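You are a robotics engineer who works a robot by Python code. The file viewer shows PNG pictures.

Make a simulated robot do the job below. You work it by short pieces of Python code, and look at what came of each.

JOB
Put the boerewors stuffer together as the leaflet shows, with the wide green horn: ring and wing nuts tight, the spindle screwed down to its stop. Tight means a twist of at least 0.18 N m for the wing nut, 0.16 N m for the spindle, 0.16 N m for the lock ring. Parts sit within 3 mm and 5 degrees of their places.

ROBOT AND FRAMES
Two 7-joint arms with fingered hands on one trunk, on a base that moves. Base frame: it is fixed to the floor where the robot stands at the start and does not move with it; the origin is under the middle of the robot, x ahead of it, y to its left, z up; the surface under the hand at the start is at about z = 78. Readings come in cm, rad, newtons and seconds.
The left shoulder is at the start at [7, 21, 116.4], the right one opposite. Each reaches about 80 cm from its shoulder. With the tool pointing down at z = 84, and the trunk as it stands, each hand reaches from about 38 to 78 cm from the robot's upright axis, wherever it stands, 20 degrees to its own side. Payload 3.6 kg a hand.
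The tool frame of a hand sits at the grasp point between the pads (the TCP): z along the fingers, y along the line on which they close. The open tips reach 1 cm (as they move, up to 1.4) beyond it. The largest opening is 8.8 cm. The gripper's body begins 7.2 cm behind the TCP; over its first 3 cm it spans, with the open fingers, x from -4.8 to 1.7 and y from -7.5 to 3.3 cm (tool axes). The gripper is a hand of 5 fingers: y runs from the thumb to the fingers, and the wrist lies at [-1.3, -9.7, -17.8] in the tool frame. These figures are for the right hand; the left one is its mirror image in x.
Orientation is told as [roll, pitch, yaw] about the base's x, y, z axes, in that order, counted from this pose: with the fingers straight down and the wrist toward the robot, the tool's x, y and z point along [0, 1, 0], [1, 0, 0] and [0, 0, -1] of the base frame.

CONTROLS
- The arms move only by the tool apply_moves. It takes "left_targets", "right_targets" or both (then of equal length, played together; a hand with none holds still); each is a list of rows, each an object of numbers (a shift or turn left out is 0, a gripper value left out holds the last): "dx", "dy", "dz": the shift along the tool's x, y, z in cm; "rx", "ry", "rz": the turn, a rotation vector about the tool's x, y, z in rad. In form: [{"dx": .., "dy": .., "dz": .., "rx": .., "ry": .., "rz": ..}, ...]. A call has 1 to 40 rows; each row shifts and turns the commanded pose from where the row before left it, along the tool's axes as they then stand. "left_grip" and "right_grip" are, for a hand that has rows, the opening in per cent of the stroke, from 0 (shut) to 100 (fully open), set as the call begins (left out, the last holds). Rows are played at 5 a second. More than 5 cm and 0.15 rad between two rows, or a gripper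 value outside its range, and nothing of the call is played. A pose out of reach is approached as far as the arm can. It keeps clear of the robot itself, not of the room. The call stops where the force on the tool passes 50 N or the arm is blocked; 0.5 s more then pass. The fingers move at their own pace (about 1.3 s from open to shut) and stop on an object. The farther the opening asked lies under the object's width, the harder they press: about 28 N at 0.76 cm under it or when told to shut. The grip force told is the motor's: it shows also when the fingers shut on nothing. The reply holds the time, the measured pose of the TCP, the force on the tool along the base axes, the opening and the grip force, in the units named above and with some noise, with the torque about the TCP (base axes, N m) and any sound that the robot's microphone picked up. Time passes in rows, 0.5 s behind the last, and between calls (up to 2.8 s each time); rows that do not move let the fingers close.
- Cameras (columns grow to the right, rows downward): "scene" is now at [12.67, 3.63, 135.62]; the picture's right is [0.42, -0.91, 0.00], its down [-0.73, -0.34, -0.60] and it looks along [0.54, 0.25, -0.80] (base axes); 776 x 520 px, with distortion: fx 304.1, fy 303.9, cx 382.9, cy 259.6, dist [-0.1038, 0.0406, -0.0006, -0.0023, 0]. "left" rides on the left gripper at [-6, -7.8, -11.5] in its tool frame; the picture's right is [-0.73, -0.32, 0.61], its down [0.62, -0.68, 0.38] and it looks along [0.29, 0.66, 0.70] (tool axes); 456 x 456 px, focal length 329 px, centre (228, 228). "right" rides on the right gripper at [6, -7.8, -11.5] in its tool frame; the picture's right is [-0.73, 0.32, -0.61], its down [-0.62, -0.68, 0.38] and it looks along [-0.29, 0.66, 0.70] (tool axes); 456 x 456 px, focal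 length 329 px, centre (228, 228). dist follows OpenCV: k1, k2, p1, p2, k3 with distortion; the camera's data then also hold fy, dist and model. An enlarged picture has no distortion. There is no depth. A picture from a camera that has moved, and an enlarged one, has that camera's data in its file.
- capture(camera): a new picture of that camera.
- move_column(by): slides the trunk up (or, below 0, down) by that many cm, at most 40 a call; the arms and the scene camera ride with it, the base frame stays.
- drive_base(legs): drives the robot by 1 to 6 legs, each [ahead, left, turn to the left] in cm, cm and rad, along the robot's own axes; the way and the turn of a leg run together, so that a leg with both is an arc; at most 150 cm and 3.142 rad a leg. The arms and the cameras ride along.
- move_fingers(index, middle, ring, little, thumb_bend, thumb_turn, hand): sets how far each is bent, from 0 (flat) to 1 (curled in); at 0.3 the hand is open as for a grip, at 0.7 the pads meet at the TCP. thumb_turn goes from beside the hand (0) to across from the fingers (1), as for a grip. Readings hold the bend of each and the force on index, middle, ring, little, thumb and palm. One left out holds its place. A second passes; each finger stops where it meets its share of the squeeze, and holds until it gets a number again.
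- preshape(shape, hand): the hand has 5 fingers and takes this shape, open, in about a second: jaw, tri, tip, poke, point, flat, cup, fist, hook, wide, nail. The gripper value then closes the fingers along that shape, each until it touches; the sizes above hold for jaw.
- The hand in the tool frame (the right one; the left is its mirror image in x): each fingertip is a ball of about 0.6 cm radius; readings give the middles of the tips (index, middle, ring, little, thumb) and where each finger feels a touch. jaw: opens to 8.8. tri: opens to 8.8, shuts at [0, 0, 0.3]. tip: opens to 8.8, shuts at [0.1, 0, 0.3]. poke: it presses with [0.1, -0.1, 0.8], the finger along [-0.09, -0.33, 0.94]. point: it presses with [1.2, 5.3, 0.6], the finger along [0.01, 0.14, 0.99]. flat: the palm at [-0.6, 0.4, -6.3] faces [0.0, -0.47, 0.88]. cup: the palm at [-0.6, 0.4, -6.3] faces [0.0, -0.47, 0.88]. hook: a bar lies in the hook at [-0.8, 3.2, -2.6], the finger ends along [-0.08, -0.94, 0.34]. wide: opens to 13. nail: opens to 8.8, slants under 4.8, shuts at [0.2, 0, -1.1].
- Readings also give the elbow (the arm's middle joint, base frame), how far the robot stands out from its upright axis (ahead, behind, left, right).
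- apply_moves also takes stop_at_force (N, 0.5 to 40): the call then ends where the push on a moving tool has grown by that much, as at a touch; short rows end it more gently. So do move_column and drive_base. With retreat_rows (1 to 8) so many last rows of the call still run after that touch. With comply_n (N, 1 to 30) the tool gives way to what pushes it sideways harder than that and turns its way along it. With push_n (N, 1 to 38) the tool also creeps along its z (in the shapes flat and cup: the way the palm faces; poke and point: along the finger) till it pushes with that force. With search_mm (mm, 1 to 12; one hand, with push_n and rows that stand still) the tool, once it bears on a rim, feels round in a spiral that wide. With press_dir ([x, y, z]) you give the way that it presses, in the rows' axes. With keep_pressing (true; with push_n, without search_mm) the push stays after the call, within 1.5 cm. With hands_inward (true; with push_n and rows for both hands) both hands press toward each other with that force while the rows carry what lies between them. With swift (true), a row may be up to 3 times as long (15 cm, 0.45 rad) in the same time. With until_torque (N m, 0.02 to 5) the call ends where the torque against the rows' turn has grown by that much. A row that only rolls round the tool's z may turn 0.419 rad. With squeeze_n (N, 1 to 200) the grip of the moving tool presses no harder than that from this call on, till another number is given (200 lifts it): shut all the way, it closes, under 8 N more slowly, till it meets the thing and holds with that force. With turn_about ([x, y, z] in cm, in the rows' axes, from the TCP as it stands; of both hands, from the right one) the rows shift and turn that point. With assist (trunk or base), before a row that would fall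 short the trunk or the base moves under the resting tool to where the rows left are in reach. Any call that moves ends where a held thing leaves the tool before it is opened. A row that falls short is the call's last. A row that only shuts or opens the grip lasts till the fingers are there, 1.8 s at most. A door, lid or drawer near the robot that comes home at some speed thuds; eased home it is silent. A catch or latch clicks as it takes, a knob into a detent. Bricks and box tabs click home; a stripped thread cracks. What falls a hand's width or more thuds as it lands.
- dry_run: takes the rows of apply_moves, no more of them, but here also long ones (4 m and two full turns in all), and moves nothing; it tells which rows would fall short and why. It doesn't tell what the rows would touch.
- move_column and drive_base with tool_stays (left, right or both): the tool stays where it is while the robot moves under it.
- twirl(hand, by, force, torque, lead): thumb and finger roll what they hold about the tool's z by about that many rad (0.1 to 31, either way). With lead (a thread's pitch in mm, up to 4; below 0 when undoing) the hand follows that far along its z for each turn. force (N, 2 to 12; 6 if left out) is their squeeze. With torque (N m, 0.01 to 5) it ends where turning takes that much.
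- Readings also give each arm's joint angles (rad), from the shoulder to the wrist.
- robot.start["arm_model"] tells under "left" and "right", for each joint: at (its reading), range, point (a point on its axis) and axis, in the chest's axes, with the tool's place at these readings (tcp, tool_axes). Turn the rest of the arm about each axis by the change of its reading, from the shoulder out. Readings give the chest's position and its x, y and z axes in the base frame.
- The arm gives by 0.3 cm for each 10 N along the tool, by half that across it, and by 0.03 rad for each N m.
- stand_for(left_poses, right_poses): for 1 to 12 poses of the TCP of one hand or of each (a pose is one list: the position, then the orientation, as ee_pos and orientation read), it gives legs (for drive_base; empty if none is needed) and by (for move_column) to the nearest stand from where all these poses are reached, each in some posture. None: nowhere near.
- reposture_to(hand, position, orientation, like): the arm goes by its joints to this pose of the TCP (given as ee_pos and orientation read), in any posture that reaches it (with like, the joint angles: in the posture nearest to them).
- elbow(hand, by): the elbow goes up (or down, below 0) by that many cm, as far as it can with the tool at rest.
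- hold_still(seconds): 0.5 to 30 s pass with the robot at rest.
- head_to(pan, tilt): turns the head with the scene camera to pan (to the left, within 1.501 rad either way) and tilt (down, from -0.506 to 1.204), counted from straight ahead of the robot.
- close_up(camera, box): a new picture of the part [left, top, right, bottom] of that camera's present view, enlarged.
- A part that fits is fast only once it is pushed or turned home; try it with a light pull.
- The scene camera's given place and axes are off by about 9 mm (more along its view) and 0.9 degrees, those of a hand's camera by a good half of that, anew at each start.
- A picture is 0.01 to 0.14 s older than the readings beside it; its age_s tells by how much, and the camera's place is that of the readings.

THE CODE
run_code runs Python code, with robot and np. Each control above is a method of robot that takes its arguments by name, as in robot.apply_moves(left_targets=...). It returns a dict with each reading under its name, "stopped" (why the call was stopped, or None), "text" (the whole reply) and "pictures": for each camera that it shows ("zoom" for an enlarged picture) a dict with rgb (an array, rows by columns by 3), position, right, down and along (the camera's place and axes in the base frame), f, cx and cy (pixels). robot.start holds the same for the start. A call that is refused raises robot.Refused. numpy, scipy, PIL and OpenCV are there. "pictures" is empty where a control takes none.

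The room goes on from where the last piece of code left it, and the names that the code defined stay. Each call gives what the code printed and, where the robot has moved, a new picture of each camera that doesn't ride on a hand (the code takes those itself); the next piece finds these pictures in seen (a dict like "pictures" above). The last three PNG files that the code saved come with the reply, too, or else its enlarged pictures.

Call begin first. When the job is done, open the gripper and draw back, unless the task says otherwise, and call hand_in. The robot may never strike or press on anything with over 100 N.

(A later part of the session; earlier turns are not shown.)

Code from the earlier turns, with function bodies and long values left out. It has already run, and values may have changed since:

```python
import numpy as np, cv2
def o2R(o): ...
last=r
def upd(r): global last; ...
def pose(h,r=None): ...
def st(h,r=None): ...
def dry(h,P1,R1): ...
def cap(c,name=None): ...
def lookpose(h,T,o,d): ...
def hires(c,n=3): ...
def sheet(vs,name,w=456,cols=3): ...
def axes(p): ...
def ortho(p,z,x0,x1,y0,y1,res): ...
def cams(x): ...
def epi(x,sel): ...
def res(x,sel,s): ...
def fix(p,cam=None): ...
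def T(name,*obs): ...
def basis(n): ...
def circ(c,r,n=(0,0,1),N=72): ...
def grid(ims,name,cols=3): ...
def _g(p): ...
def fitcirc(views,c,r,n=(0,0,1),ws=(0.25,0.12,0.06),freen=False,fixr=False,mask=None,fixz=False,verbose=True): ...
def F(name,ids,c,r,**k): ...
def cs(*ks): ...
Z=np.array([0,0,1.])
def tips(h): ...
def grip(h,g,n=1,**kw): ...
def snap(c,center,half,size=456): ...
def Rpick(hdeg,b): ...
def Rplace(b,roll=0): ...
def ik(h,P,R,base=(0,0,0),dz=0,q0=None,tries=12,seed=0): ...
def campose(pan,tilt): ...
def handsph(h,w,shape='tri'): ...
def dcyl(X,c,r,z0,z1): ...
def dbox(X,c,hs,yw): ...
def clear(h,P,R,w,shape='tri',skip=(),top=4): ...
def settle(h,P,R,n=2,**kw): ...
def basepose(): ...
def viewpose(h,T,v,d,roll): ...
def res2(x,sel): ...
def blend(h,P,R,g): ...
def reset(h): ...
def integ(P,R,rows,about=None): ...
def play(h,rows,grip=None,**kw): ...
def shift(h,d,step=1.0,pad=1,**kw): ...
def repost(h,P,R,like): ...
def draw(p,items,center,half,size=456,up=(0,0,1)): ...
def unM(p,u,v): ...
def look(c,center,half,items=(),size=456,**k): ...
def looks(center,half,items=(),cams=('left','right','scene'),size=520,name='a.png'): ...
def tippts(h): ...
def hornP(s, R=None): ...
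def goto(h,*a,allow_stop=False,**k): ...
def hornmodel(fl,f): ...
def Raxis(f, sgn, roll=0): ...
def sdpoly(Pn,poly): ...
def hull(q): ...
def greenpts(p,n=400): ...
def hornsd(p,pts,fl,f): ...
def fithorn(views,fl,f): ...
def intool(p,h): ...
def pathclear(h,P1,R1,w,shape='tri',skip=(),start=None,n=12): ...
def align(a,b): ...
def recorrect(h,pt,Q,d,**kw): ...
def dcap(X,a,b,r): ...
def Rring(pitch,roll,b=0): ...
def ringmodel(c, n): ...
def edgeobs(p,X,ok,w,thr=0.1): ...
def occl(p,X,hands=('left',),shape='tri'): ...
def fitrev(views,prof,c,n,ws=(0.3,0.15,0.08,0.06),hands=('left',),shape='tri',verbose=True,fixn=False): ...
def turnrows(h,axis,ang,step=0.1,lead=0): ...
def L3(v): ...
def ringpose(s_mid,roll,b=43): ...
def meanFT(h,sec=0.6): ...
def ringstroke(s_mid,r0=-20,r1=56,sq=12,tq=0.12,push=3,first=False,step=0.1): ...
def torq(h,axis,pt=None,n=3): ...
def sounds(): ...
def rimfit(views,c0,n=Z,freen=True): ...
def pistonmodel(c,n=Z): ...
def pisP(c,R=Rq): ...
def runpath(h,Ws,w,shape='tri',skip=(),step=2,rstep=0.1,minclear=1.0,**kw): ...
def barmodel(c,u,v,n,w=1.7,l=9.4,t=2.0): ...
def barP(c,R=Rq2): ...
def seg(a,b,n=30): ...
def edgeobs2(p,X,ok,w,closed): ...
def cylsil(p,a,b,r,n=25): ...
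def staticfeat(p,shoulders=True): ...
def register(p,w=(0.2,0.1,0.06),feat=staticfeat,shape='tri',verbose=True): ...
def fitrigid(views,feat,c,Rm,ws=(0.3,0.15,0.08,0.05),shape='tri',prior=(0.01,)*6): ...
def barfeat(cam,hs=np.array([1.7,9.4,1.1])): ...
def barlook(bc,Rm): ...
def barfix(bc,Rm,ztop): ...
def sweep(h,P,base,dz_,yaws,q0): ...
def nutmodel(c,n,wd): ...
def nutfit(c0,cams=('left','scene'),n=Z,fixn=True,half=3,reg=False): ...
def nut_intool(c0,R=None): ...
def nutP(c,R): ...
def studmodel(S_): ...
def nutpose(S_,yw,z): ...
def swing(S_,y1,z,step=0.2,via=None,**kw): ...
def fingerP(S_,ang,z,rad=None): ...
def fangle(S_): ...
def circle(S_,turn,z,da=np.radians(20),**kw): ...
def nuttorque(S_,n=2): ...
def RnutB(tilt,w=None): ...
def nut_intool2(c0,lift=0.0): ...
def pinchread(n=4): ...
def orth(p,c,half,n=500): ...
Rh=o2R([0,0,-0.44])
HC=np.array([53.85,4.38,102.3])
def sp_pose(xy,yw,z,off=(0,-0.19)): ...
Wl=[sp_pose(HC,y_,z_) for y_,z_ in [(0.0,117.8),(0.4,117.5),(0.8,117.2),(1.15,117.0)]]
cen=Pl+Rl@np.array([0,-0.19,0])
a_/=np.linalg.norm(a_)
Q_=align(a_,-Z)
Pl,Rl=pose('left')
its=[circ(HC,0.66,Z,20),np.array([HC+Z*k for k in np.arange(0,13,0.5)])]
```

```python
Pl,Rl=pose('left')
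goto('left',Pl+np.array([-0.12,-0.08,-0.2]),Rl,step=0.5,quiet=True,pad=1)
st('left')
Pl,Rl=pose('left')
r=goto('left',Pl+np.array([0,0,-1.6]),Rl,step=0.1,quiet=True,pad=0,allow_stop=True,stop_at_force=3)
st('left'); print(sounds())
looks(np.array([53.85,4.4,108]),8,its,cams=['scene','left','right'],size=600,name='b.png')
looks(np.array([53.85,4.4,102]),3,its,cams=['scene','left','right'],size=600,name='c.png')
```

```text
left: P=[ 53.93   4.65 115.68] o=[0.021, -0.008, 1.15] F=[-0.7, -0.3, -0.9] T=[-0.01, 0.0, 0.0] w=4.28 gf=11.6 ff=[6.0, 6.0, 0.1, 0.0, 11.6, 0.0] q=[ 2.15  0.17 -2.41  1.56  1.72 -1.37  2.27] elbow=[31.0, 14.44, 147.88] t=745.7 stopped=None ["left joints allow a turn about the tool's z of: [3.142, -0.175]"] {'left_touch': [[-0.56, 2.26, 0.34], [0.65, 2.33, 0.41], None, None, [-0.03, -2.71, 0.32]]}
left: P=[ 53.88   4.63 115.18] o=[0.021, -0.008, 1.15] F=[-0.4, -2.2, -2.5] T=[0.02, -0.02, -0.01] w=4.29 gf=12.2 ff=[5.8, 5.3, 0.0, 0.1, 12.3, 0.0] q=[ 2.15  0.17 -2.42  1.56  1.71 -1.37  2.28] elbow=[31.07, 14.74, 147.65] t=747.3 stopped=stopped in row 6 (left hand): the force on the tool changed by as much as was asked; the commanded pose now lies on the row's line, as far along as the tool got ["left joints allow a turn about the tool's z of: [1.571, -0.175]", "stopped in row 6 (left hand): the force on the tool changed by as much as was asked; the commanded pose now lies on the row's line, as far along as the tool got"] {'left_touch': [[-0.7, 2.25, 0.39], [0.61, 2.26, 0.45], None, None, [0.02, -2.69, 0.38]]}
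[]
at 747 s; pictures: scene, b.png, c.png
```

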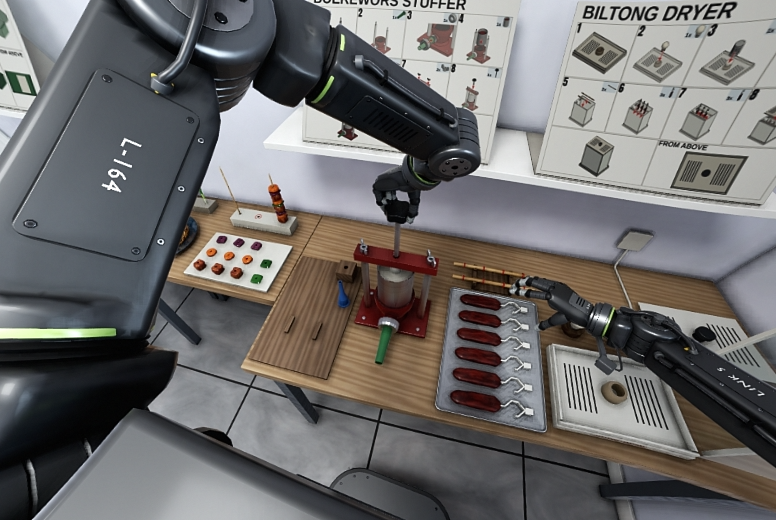

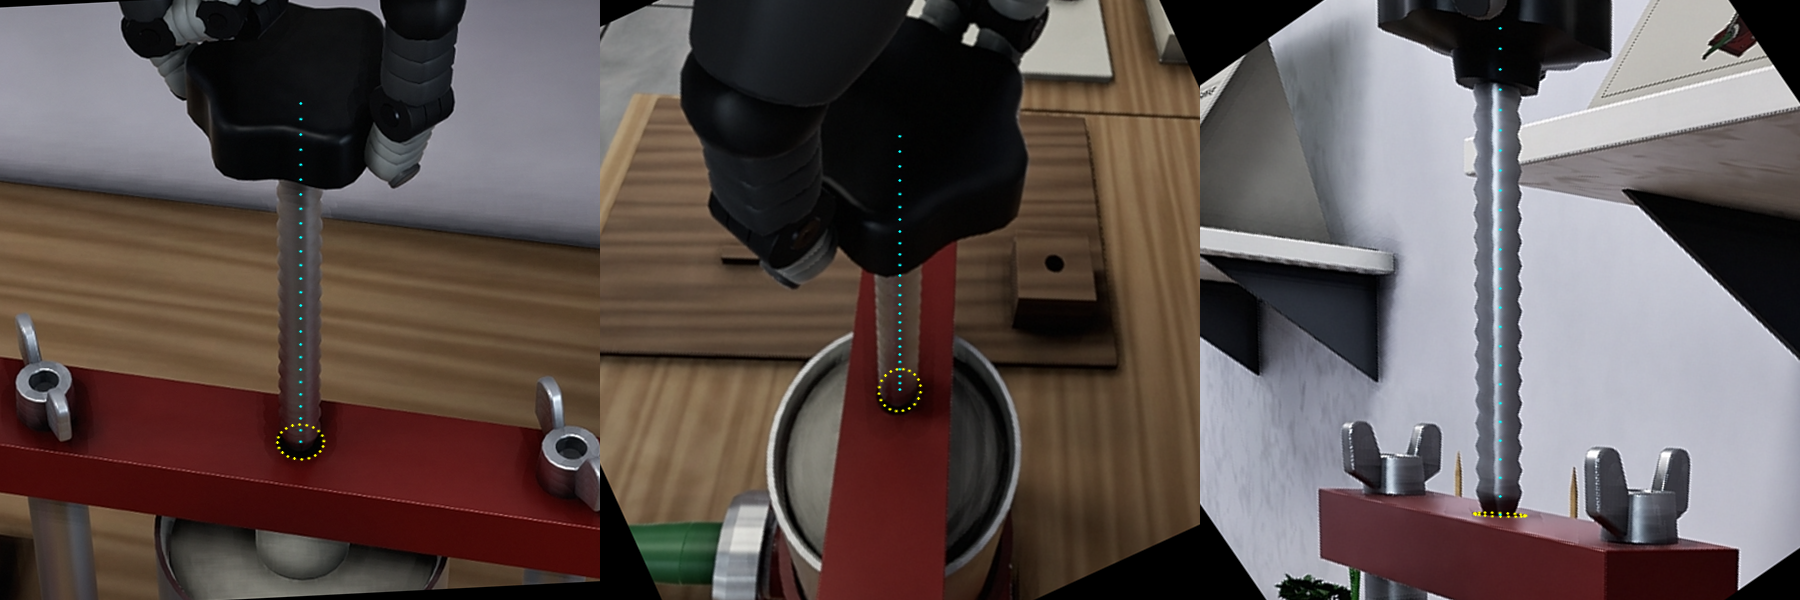

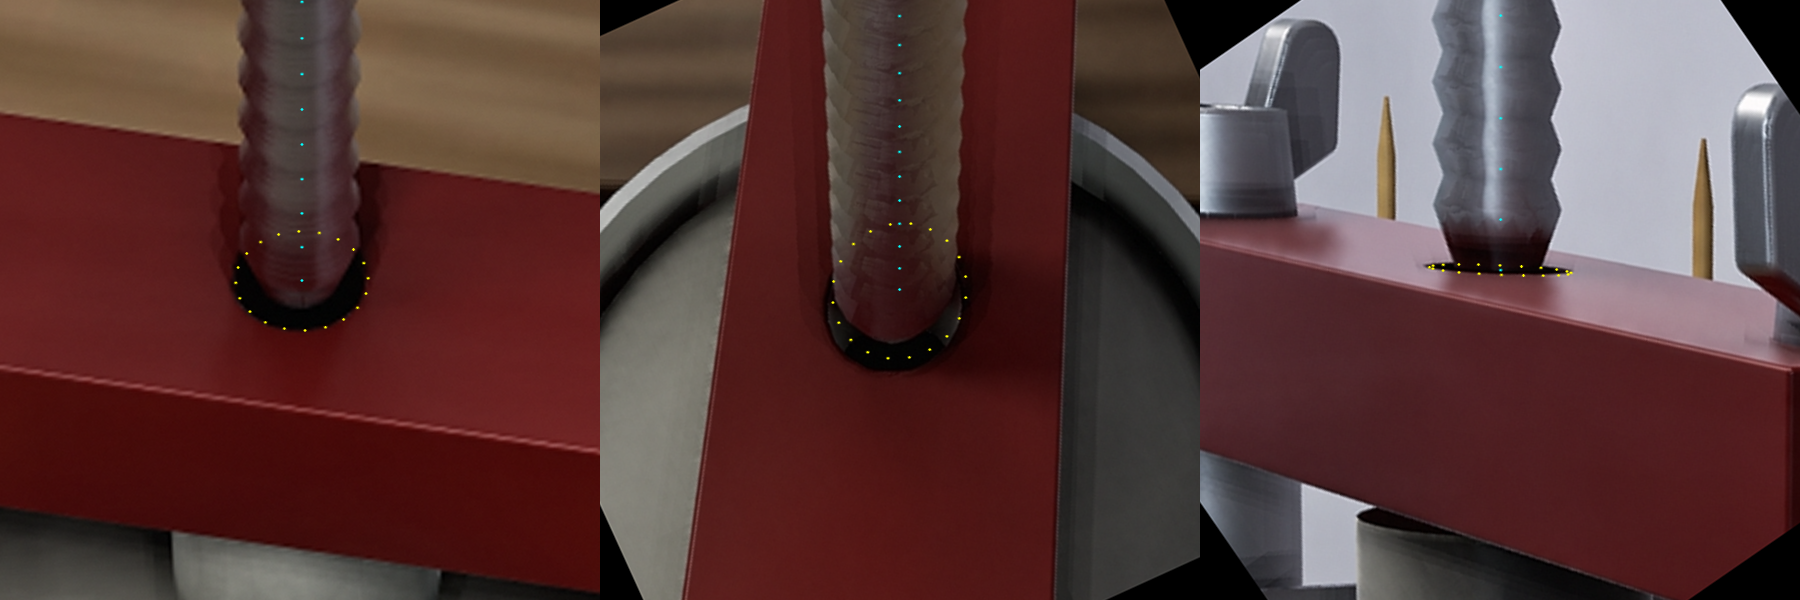

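```python
def mf(h='left',s=0.6):
    r=robot.hold_still(seconds=s); upd(r)
    return r
r=mf(); print([k for k in r.keys()]); st('left')
Pl,Rl=pose('left')
r=goto('left',Pl+np.array([0,0,-1.2]),Rl,step=0.1,quiet=True,pad=0,allow_stop=True,stop_at_force=3.5)
st('left'); print(sounds()); mf(); st('left')
looks(np.array([53.85,4.4,102]),3,its,cams=['scene','left','right'],size=600,name='c.png')
```

```text
['stopped', 'text', 'clock', 'left_ee_pos', 'left_orientation', 'left_force', 'left_mean force', 'left_wrist_torque', 'left_grip_width', 'left_grasp_force', 'left_shape', 'left_bend', 'left_finger forces', 'left_fingertips', 'left_touch', 'left_joint angles', 'left_elbow', 'right_ee_pos', 'right_orientation', 'right_force', 'right_mean force', 'right_wrist_torque', 'right_grip_width', 'right_grasp_force', 'right_shape', 'right_bend', 'right_finger forces', 'right_fingertips', 'right_joint angles', 'right_elbow', 'trunk travel left (down, up)', 'robot x, y, heading', 'stands out', 'chest position', 'chest axes', 'head pan, tilt', 'pictures']
left: P=[ 53.88   4.64 115.18] o=[0.021, -0.008, 1.15] F=[0.0, -3.2, -1.5] T=[0.05, 0.0, -0.01] w=4.29 gf=11.7 ff=[5.8, 5.1, 0.0, 0.1, 12.4, 0.0] q=[ 2.15  0.17 -2.42  1.56  1.71 -1.37  2.28] elbow=[31.07, 14.74, 147.65] t=747.9 stopped=None  {'left_mean force': [0.24, -1.99, -1.7], 'left_touch': [[-0.7, 2.34, 0.36], [0.55, 2.23, 0.4], None, None, [0.04, -2.66, 0.29]]}
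left: P=[ 53.87   4.63 115.16] o=[0.021, -0.008, 1.15] F=[1.3, -0.6, 0.6] T=[0.05, -0.02, 0.04] w=4.29 gf=12.2 ff=[6.3, 5.3, 0.0, 0.0, 12.1, 0.0] q=[ 2.15  0.17 -2.42  1.56  1.71 -1.37  2.28] elbow=[31.32, 14.66, 147.84] t=749.2 stopped=stopped in row 4 (left hand): the force on the tool changed by as much as was asked; the commanded pose now lies on the row's line, as far along as the tool got ["left joints allow a turn about the tool's z of: [1.571, -0.175]", "stopped in row 4 (left hand): the force on the tool changed by as much as was asked; the commanded pose now lies on the row's line, as far along as the tool got"] {'left_touch': [[-0.69, 2.32, 0.45], [0.55, 2.25, 0.42], None, None, [-0.01, -2.8, 0.3]]}
[]
left: P=[ 53.87   4.63 115.16] o=[0.021, -0.008, 1.15] F=[0.1, -1.1, -0.2] T=[0.07, 0.0, 0.01] w=4.29 gf=12.1 ff=[6.3, 5.4, 0.1, 0.1, 12.0, 0.0] q=[ 2.15  0.17 -2.42  1.56  1.71 -1.37  2.28] elbow=[31.32, 14.66, 147.84] t=749.8 stopped=None  {'left_mean force': [0.63, -1.6, -0.39], 'left_touch': [[-0.61, 2.29, 0.34], [0.65, 2.28, 0.34], None, None, [0.04, -2.68, 0.3]]}
at 750 s; pictures: scene, c.png
```

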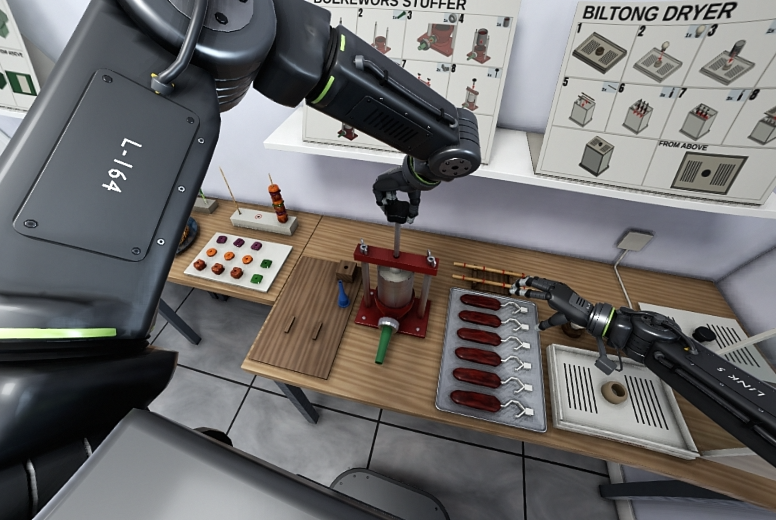

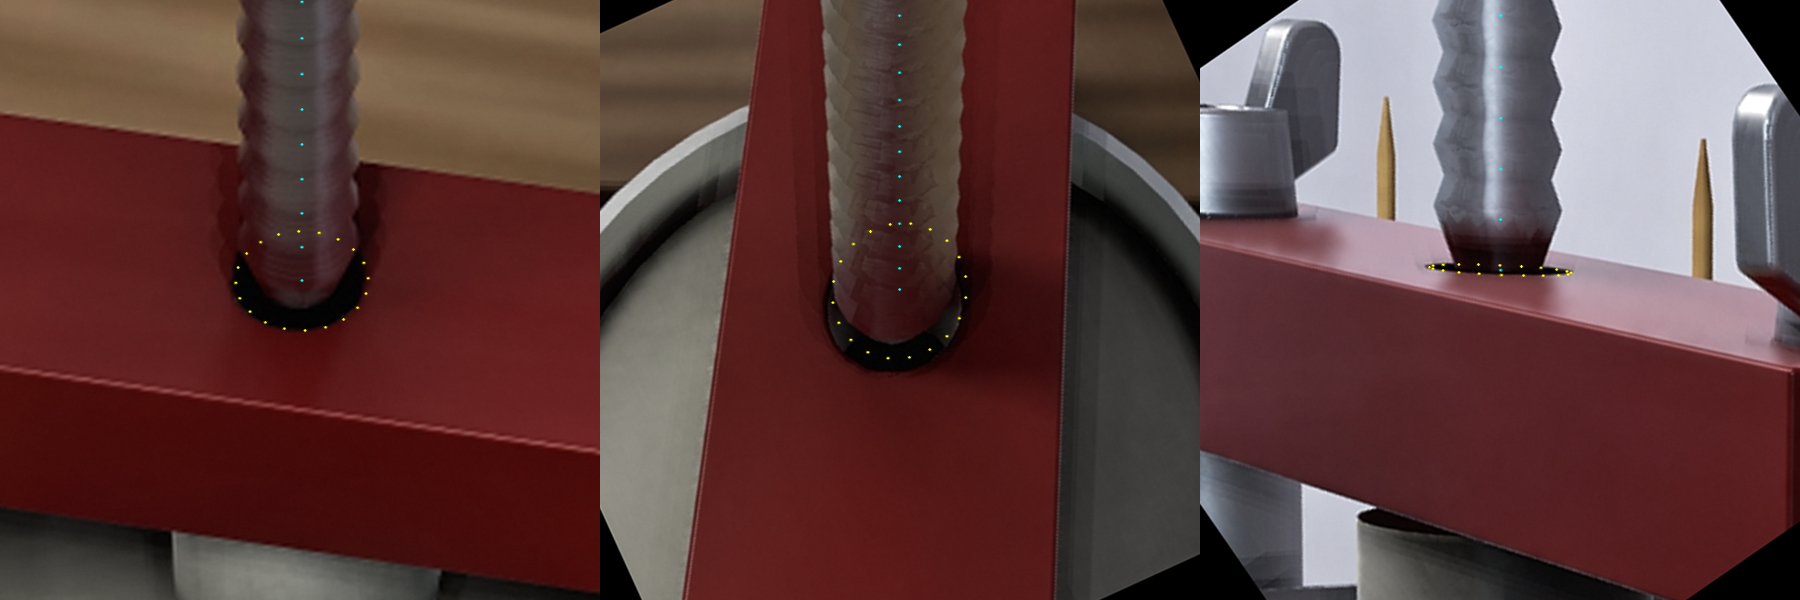

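```python
def screw_rows(ang,step=0.15,lead=0.0):
    P,R=pose('left'); ax=R.T@(-Z); n=int(np.ceil(abs(ang)/step))
    rv=ax*ang/n; d=ax*lead*ang/(2*np.pi)/n
    return [dict(dx=float(d[0]),dy=float(d[1]),dz=float(d[2]),rx=float(rv[0]),ry=float(rv[1]),rz=float(rv[2])) for _ in range(n)],ax
def screw(ang,step=0.15,lead=0.0,push=2.0,ta=None,**kw):
    rows,ax=screw_rows(ang,step,lead)
    if ta is None: ta=TA
    k=dict(turn_about=[float(x) for x in ta]); 
    if push: k.update(push_n=push,press_dir=[float(x) for x in ax])
    k.update(kw)
    r=robot.apply_moves(left_targets=rows,**k); upd(r); reset('left')
    return r
Pl,Rl=pose('left')
TA=Rl.T@(np.array([53.83,4.42,Pl[2]])-Pl); print(TA)
rows,ax=screw_rows(2.7)
print(robot.dry_run(left_targets=rows)['text'][:400])
r=screw(0.8,step=0.1,push=2.0,until_torque=0.12)
st('left'); print(sounds()); mf(); st('left')
looks(np.array([53.85,4.4,102]),3,its,cams=['scene','left','right'],size=600,name='c.png')
```

```text
[-0.05 -0.21 -0.  ]
every row is in reach
left fingertips at the last pose, as now bent (base frame): [[53.2, 2.1, 114.8], [54.7, 2.1, 114.8], [55.9, 5.2, 120.7], [56.8, 5.3, 121.1], [53.8, 7.8, 114.8]]
left: P=[ 53.97   4.52 114.97] o=[0.019, -0.009, 0.352] F=[0.3, -0.1, 0.8] T=[-0.01, 0.01, 0.03] w=4.3 gf=12.2 ff=[6.7, 5.8, 0.0, 0.0, 11.5, 0.0] q=[ 2.21  0.41 -2.42  1.85  1.29 -0.99  1.83] elbow=[28.58, 21.63, 148.41] t=752.1 stopped=None ["left joints allow a turn about the tool's z of: [0.873, -1.047]"] {'left_touch': [[-0.75, 2.32, 0.34], [0.59, 2.17, 0.3], None, None, [0.0, -2.64, 0.31]]}
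[]
left: P=[ 53.97   4.52 114.97] o=[0.021, -0.009, 0.352] F=[1.0, -0.7, 2.2] T=[0.02, -0.05, 0.05] w=4.3 gf=12.5 ff=[6.6, 5.9, 0.0, 0.1, 11.6, 0.1] q=[ 2.21  0.41 -2.42  1.85  1.29 -0.99  1.83] elbow=[28.91, 21.67, 148.77] t=752.7 stopped=None  {'left_mean force': [0.33, -0.15, 1.26], 'left_touch': [[-0.62, 2.37, 0.44], [0.59, 2.26, 0.33], None, None, [0.01, -2.68, 0.32]]}
at 753 s; pictures: scene, c.png
```

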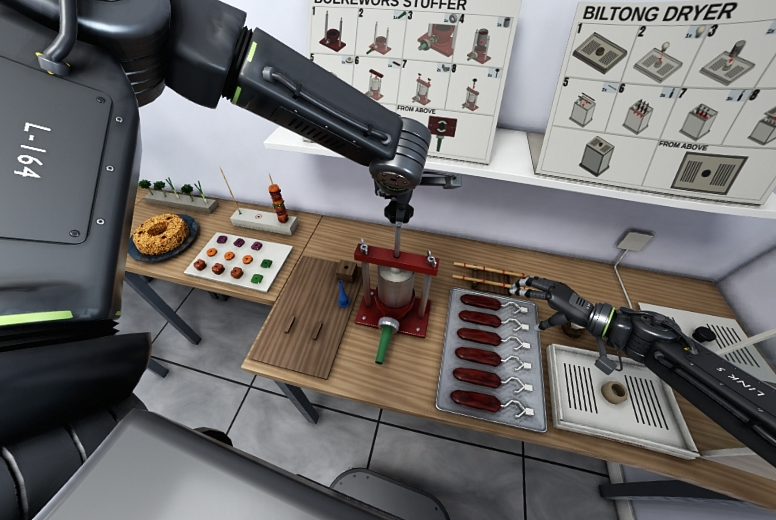

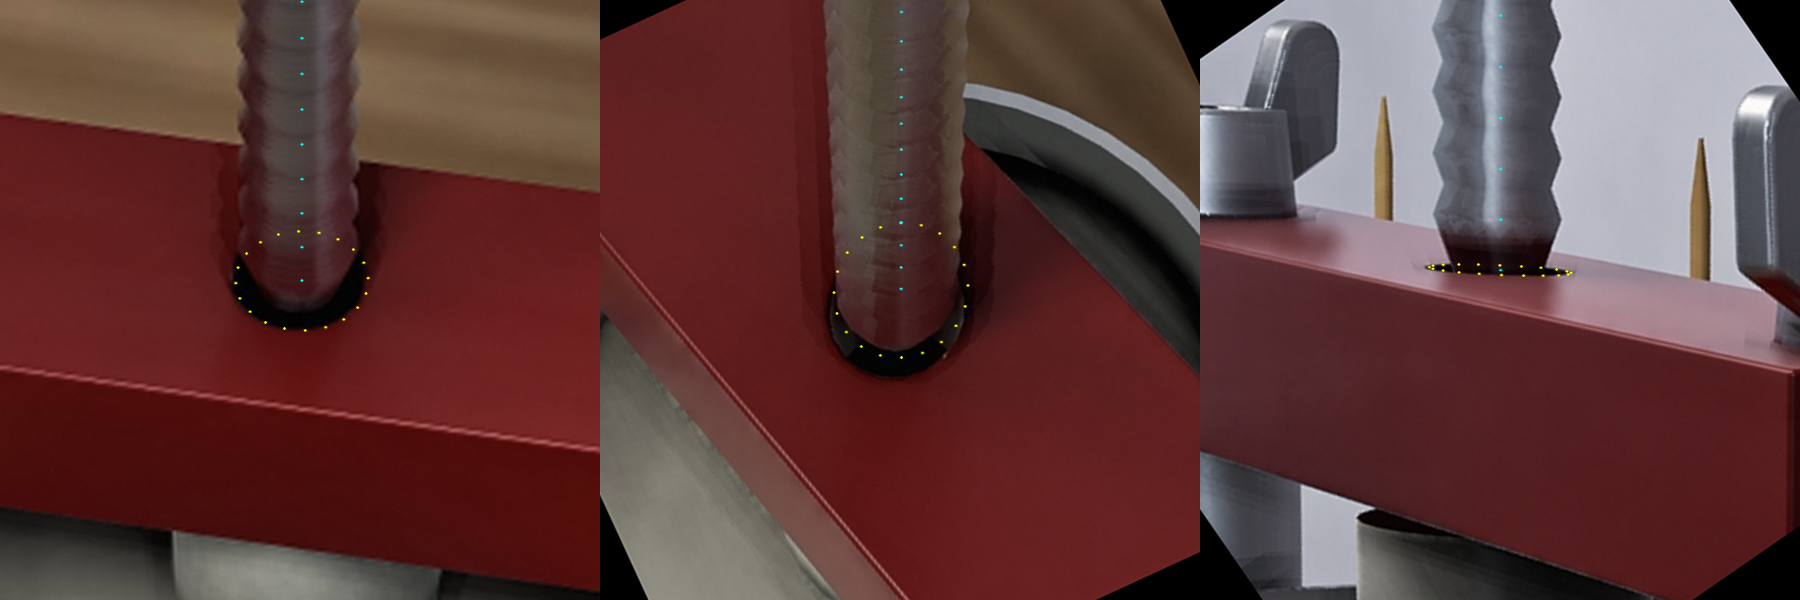

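```python
rows,ax=screw_rows(1.8)
print(robot.dry_run(left_targets=rows)['text'][:400])
for k in range(2):
    r=screw(0.9,step=0.12,lead=0.6,push=2.0,until_torque=0.12)
    st('left'); print(sounds())
    if r['stopped']: break
mf(); st('left')
looks(np.array([53.85,4.4,102]),3,its,cams=['scene','left','right'],size=600,name='c.png')
looks(np.array([53.85,4.4,109]),9,its,cams=['scene','left','right'],size=600,name='b.png')
```

```text
every row is in reach
left fingertips at the last pose, as now bent (base frame): [[53.6, 1.8, 114.7], [55.1, 2.1, 114.7], [55.9, 5.3, 120.5], [56.9, 5.5, 120.9], [53.6, 7.7, 114.6]]
left: P=[ 54.04   4.41 115.04] o=[0.019, -0.007, -0.543] F=[1.7, -1.0, -0.1] T=[-0.03, -0.04, 0.08] w=4.3 gf=11.8 ff=[6.8, 6.2, 0.0, 0.0, 11.1, 0.1] q=[ 2.18  0.65 -2.42  1.82  1.53 -0.48  0.64] elbow=[26.78, 28.08, 145.81] t=754.9 stopped=None ["left joints allow a turn about the tool's z of: [0.0, -2.094]"] {'left_touch': [[-0.58, 2.43, 0.38], [0.73, 2.24, 0.34], None, None, [0.03, -2.72, 0.29]]}
[]
left: P=[ 53.93   4.2  114.95] o=[0.023, -0.01, -1.451] F=[1.6, -0.4, 0.5] T=[-0.01, -0.01, 0.04] w=4.27 gf=11.7 ff=[6.8, 6.1, 0.0, 0.1, 11.4, 0.0] q=[ 1.75  0.74 -1.85  1.44  2.24 -0.98 -0.98] elbow=[28.62, 29.85, 136.61] t=757.1 stopped=None ["left joints allow a turn about the tool's z of: [0.524, -0.698]"] {'left_touch': [[-0.7, 2.41, 0.28], [0.63, 2.28, 0.33], None, None, [0.14, -2.65, 0.28]]}
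[]
left: P=[ 53.93   4.2  114.95] o=[0.023, -0.01, -1.451] F=[2.1, -1.0, 0.2] T=[0.04, -0.04, 0.02] w=4.27 gf=11.8 ff=[6.7, 6.1, 0.0, 0.1, 11.5, 0.0] q=[ 1.75  0.74 -1.85  1.44  2.24 -0.99 -0.98] elbow=[28.58, 29.88, 136.56] t=757.7 stopped=None  {'left_mean force': [2.83, -0.21, -0.25], 'left_touch': [[-0.73, 2.43, 0.3], [0.59, 2.34, 0.29], None, None, [0.11, -2.68, 0.26]]}
at 758 s; pictures: scene, c.png, b.png
```

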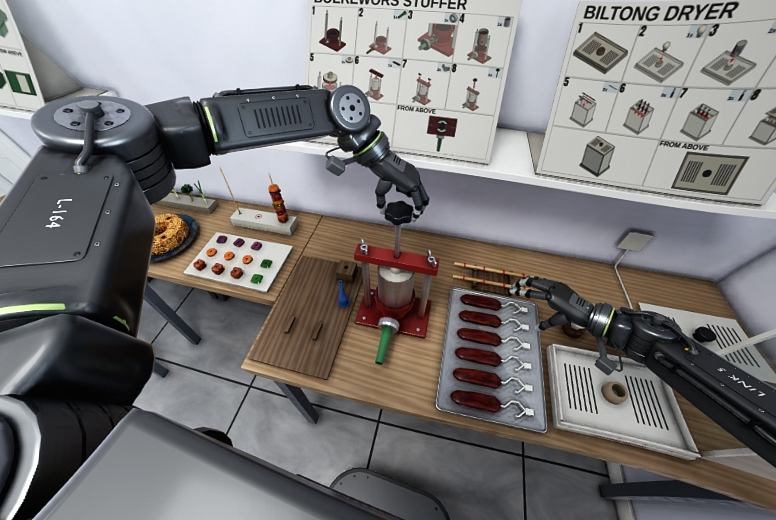

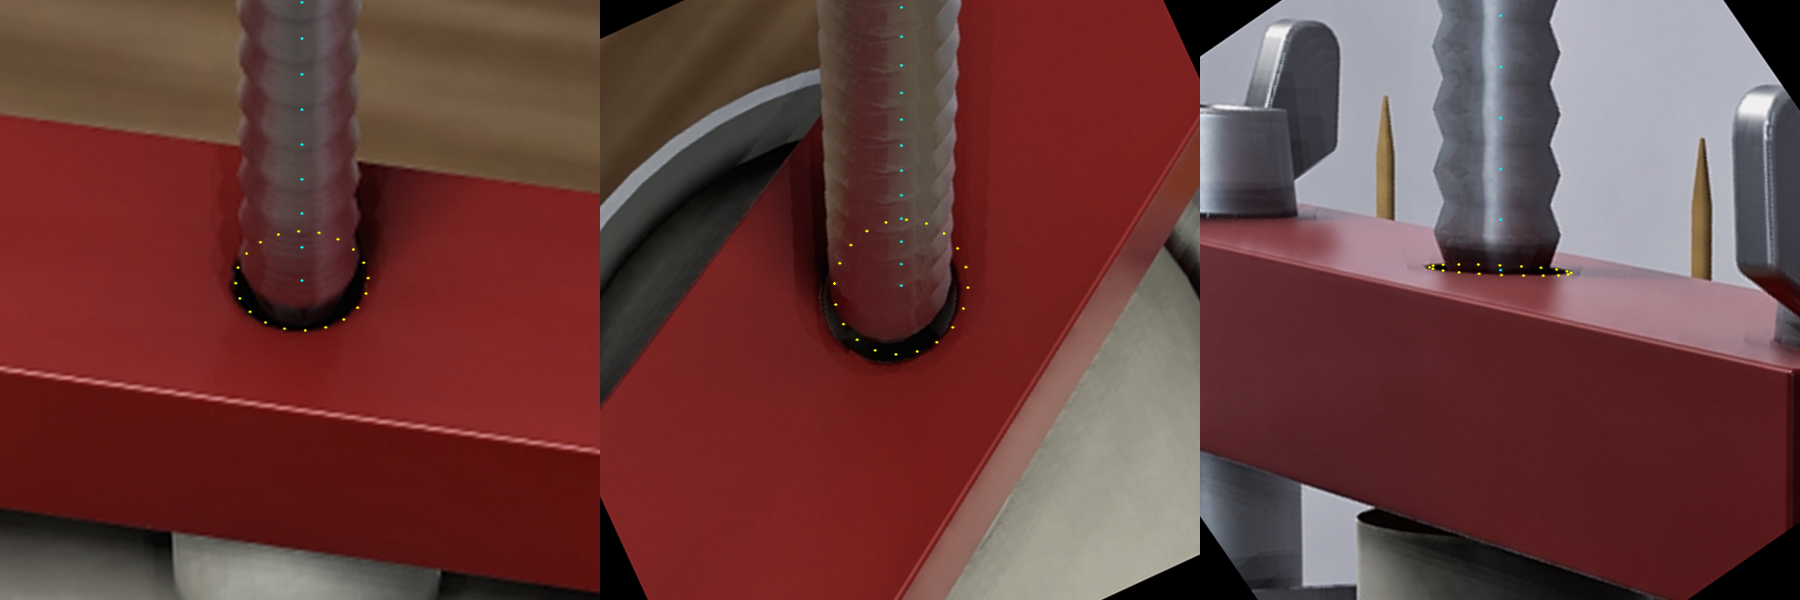

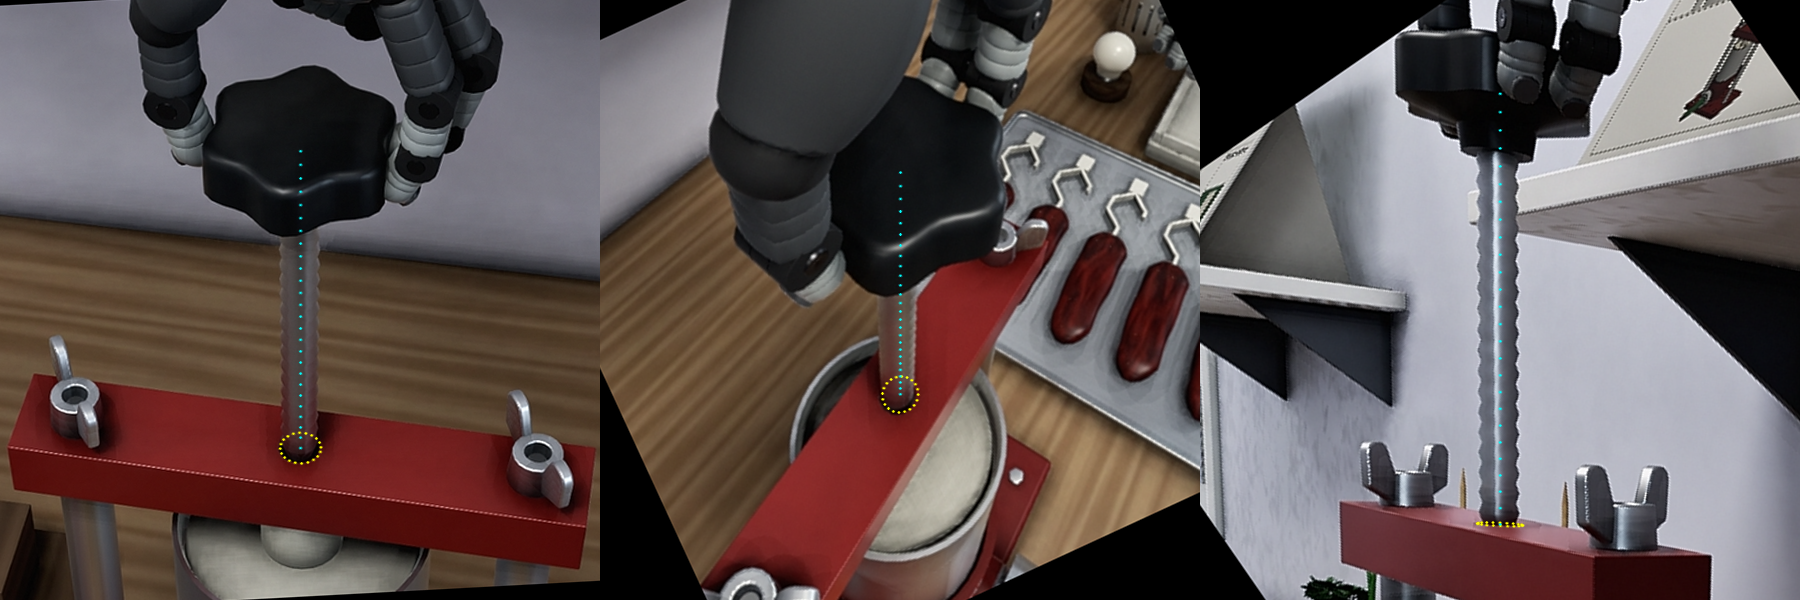

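```python
Pl,Rl=pose('left')
goto('left',Pl+np.array([0.05,0,0.12]),Rl,step=0.06,quiet=True,pad=1,allow_stop=True,stop_at_force=4)
mf(); st('left')
Pl,Rl=pose('left')
goto('left',Pl+np.array([0,0,-0.1]),Rl,step=0.06,quiet=True,pad=1,allow_stop=True,stop_at_force=6)
mf(); st('left')
looks(np.array([53.85,4.4,102]),3,its,cams=['scene','right'],size=500,name='c.png')
```

```text
left: P=[ 53.97   4.2  114.95] o=[0.021, -0.007, -1.449] F=[2.8, 0.4, -0.7] T=[-0.02, -0.04, -0.03] w=4.28 gf=11.9 ff=[6.9, 5.6, 0.1, 0.0, 11.3, 0.0] q=[ 1.74  0.74 -1.85  1.44  2.24 -0.99 -0.98] elbow=[28.91, 29.59, 136.47] t=759.5 stopped=None  {'left_mean force': [2.32, -0.13, -0.42], 'left_touch': [[-0.74, 2.35, 0.27], [0.62, 2.24, 0.3], None, None, [-0.05, -2.69, 0.27]]}
left: P=[ 53.89   4.33 114.94] o=[0.021, -0.007, -1.449] F=[1.5, -1.1, 1.7] T=[-0.02, 0.05, -0.05] w=4.28 gf=12.1 ff=[7.3, 5.6, 0.0, 0.1, 11.5, 0.0] q=[ 1.74  0.74 -1.84  1.43  2.24 -0.99 -0.99] elbow=[28.91, 29.59, 136.47] t=761.2 stopped=None  {'left_mean force': [1.31, -0.86, 1.45], 'left_touch': [[-0.73, 2.38, 0.28], [0.61, 2.27, 0.37], None, None, [0.01, -2.71, 0.35]]}
at 761 s; pictures: scene, c.png
```

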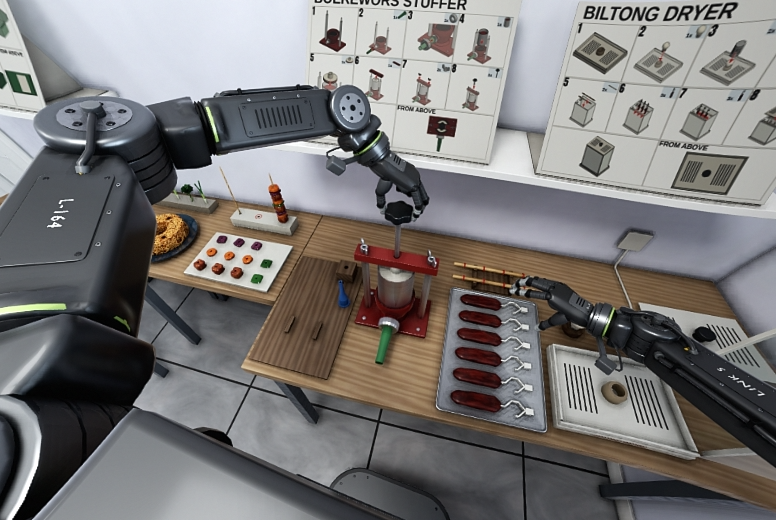

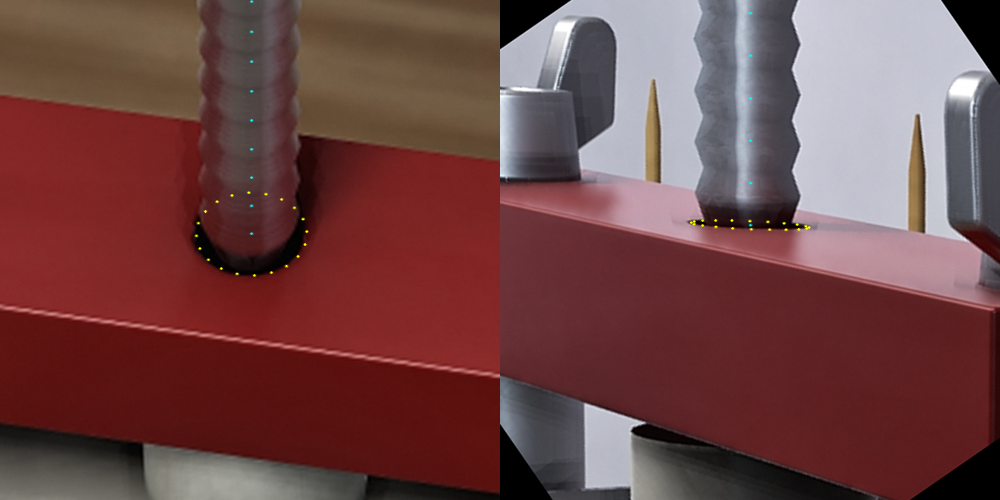

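```python
zz=lambda d,n=1:[dict(dz=d/n)]*n
r=robot.apply_moves(left_targets=zz(-0.3,5)+[dict(dz=0)]*3); upd(r); reset('left'); st('left')
looks(np.array([53.85,4.4,102]),3,its,cams=['scene','right'],size=500,name='c.png')
r=robot.apply_moves(left_targets=zz(0.24,3)+[dict(dz=0)]*3); upd(r); reset('left'); st('left')
```

```text
left: P=[ 53.87   4.33 114.99] o=[0.021, -0.007, -1.449] F=[2.5, -0.6, -2.7] T=[-0.01, -0.01, -0.03] w=4.28 gf=12.2 ff=[6.9, 5.5, 0.0, 0.0, 10.9, 0.0] q=[ 1.74  0.74 -1.84  1.44  2.24 -0.99 -0.98] elbow=[28.91, 29.59, 136.47] t=762.9 stopped=None ["left joints allow a turn about the tool's z of: [0.524, -0.698]"] {'left_mean force': [2.07, -0.19, -1.96], 'left_touch': [[-0.66, 2.37, 0.24], [0.61, 2.34, 0.31], None, None, [-0.04, -2.66, 0.33]]}
left: P=[ 53.9    4.34 114.95] o=[0.021, -0.009, -1.45] F=[1.1, -0.6, 1.6] T=[0.03, -0.04, -0.07] w=4.28 gf=11.4 ff=[7.4, 5.7, 0.0, 0.1, 11.3, 0.0] q=[ 1.74  0.74 -1.84  1.43  2.24 -0.99 -0.99] elbow=[28.91, 29.59, 136.47] t=764.2 stopped=None ["left joints allow a turn about the tool's z of: [0.524, -0.698]"] {'left_mean force': [1.25, -1.19, 0.41], 'left_touch': [[-0.65, 2.37, 0.31], [0.56, 2.31, 0.33], None, None, [-0.04, -2.74, 0.31]]}
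at 764 s; pictures: scene, c.png
```

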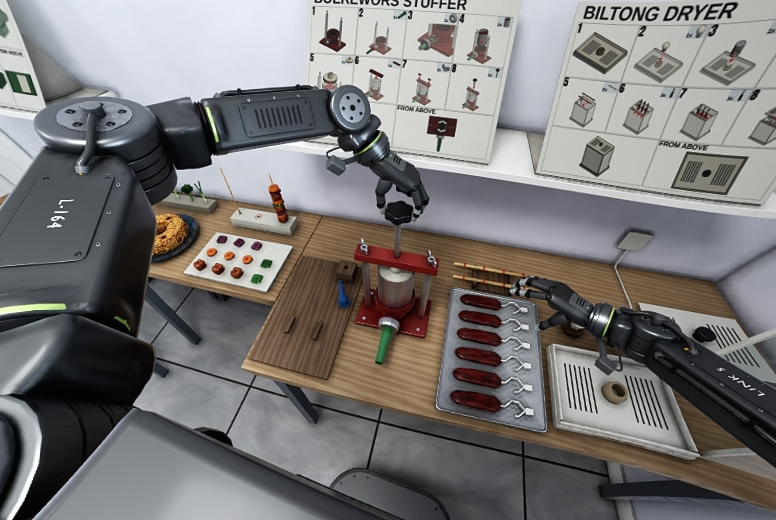

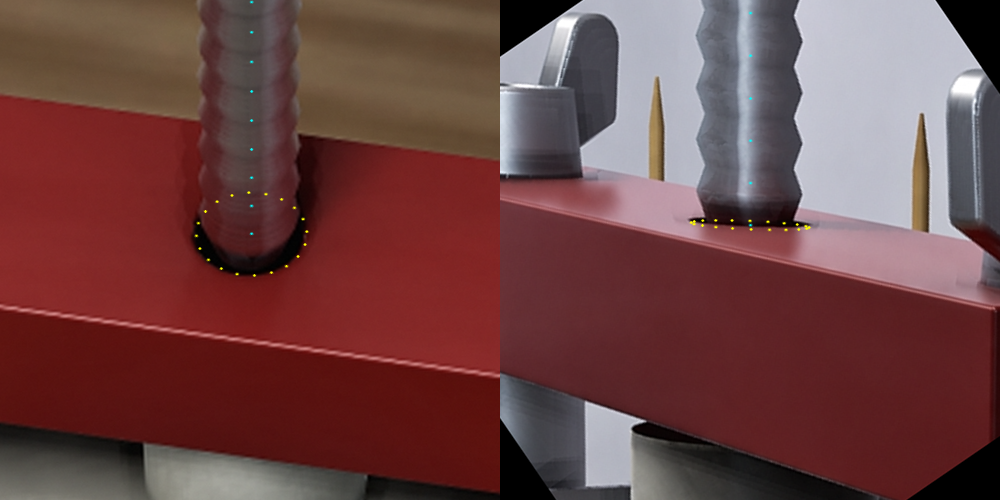

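```python
r=robot.apply_moves(left_targets=[dict(dz=0)]*3,left_grip=60); upd(r); reset('left'); st('left')
looks(np.array([53.85,4.4,109]),9,its,cams=['scene','left','right'],size=600,name='b.png')
r=robot.apply_moves(left_targets=[dict(dz=0)]*3,left_grip=82); upd(r); reset('left'); st('left'); print(sounds()); print(r['left_fingertips'])
looks(np.array([53.85,4.4,109]),9,its,cams=['scene','left','right'],size=600,name='c.png')
```

```text
left: P=[ 54.     4.39 114.87] o=[0.021, -0.006, -1.447] F=[0.5, 0.2, 0.1] T=[-0.04, -0.01, 0.0] w=5.28 gf=0.0 ff=[0.1, 0.0, 0.0, 0.0, 0.0, 0.0] q=[ 1.74  0.74 -1.84  1.44  2.24 -0.99 -0.98] elbow=[28.91, 29.59, 136.47] t=766.1 stopped=None ["left joints allow a turn about the tool's z of: [0.524, -0.698]"] {'left_mean force': [0.24, -0.37, 0.32]}
left: P=[ 53.97   4.27 114.76] o=[0.022, -0.007, -1.449] F=[-0.7, 0.1, 0.4] T=[0.03, 0.03, 0.02] w=7.15 gf=0.0 ff=[0.0, 0.1, 0.0, 0.0, 0.0, 0.0] q=[ 1.74  0.74 -1.84  1.44  2.24 -0.99 -0.98] elbow=[28.87, 29.72, 136.14] t=768.0 stopped=None ["left joints allow a turn about the tool's z of: [0.524, -0.698]"] {'left_mean force': [-0.18, -0.11, 0.11]}
[]
[[-0.64, 4.14, 0.26], [0.67, 4.23, 0.33], [2.03, -0.59, -4.74], [2.95, -0.76, -5.24], [0.04, -4.31, 0.25]]
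at 768 s; pictures: scene, b.png, c.png
```

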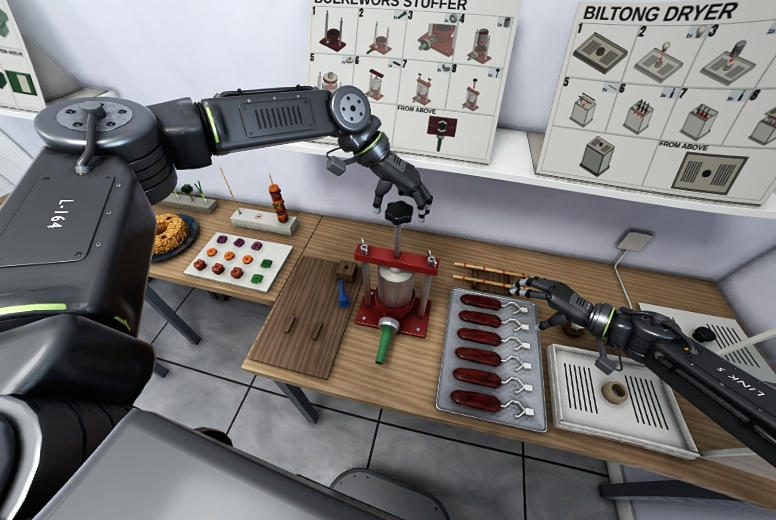

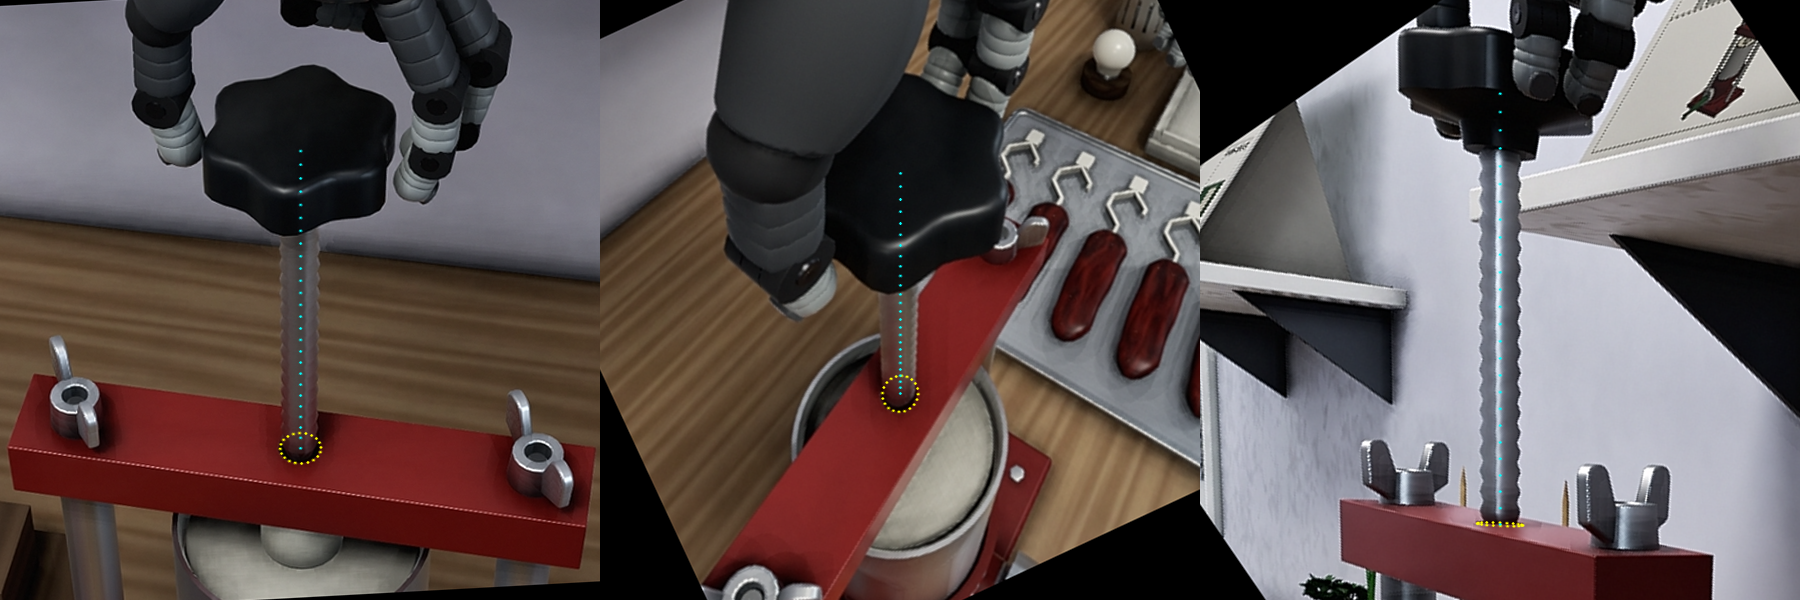

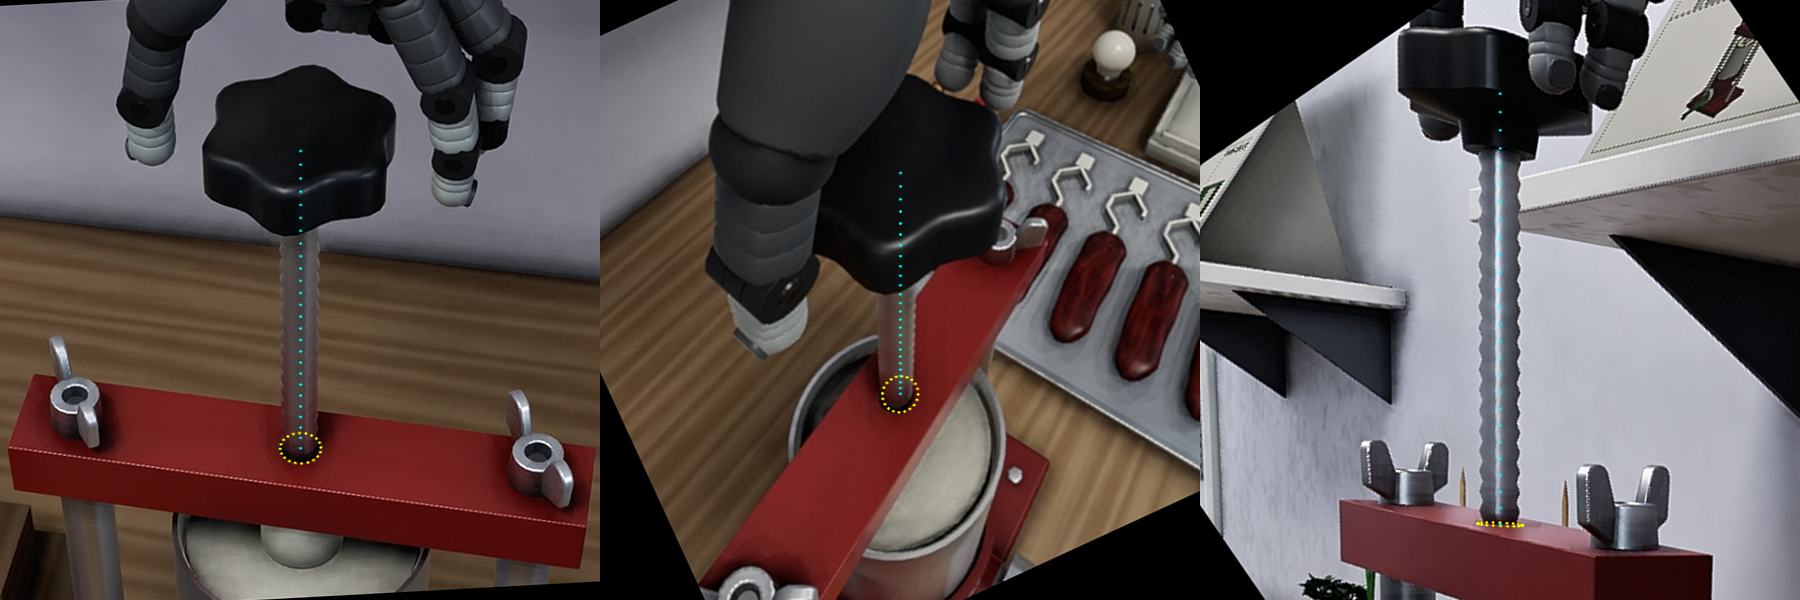

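```python
AXS=np.array([53.85,4.42]); TH=[2.6]; YA=-1.45+2*np.pi/3; TA=np.array([0,-0.19,0.])
def zk(): return 115.2-0.6*TH[0]/(2*np.pi)
def stroke(ang=2*np.pi/3,ya=None,ut=0.10,sq=12,verbose=True):
    ya=YA if ya is None else ya
    if last['left_grip_width']<6.5:
        r=robot.apply_moves(left_targets=[dict(dz=0)]*2,left_grip=82); upd(r); reset('left')
    goto('left',*sp_pose(AXS,ya,zk()),step=1.0,rstep=0.15,quiet=True,pad=1)
    r=robot.apply_moves(left_targets=[dict(dz=0)]*3,left_grip=0,squeeze_n=sq); upd(r); reset('left')
    y0=r['left_orientation'][2]
    print('grip  P',np.round(r['left_ee_pos'],2),'w',r['left_grip_width'],'F',r.get('left_mean force'),'ff',r['left_finger forces'],'touch',r.get('left_touch'))
    assert 4.0<r['left_grip_width']<4.7
    r=screw(ang,step=0.14,lead=0.6,push=1.5,until_torque=ut)
    y1=r['left_orientation'][2]; TH[0]+=y0-y1
    print('turn  P',np.round(r['left_ee_pos'],2),'yaw',y1,'w',r['left_grip_width'],'F',r['left_force'],'T',r['left_wrist_torque'],'ff',r['left_finger forces'],'TH %.2f zk %.2f'%(TH[0],zk()),'stopped',r['stopped'],sounds())
    return r
print(type(last))
r=stroke()
looks(np.array([53.85,4.4,102]),3,its,cams=['scene','right'],size=500,name='c.png')
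looks(np.array([53.85,4.4,109]),9,its,cams=['scene','left','right'],size=600,name='b.png')
```

```text
<class 'dict'>
grip  P [ 53.91   4.44 115.07] w 4.31 F [0.01, -0.08, 0.1] ff [6.0, 5.5, 0.0, 0.1, 11.9, 0.1] touch [[-0.71, 2.32, 0.43], [0.57, 2.42, 0.38], None, None, [-0.12, -2.63, 0.3]]
turn  P [ 53.86   4.3  114.83] yaw -1.445 w 4.28 F [5.1, 1.3, 1.9] T [-0.03, -0.01, 0.07] ff [5.9, 6.2, 0.1, 0.0, 12.8, 0.1] TH 4.69 zk 114.75 stopped None []
at 777 s; pictures: scene, c.png, b.png
```

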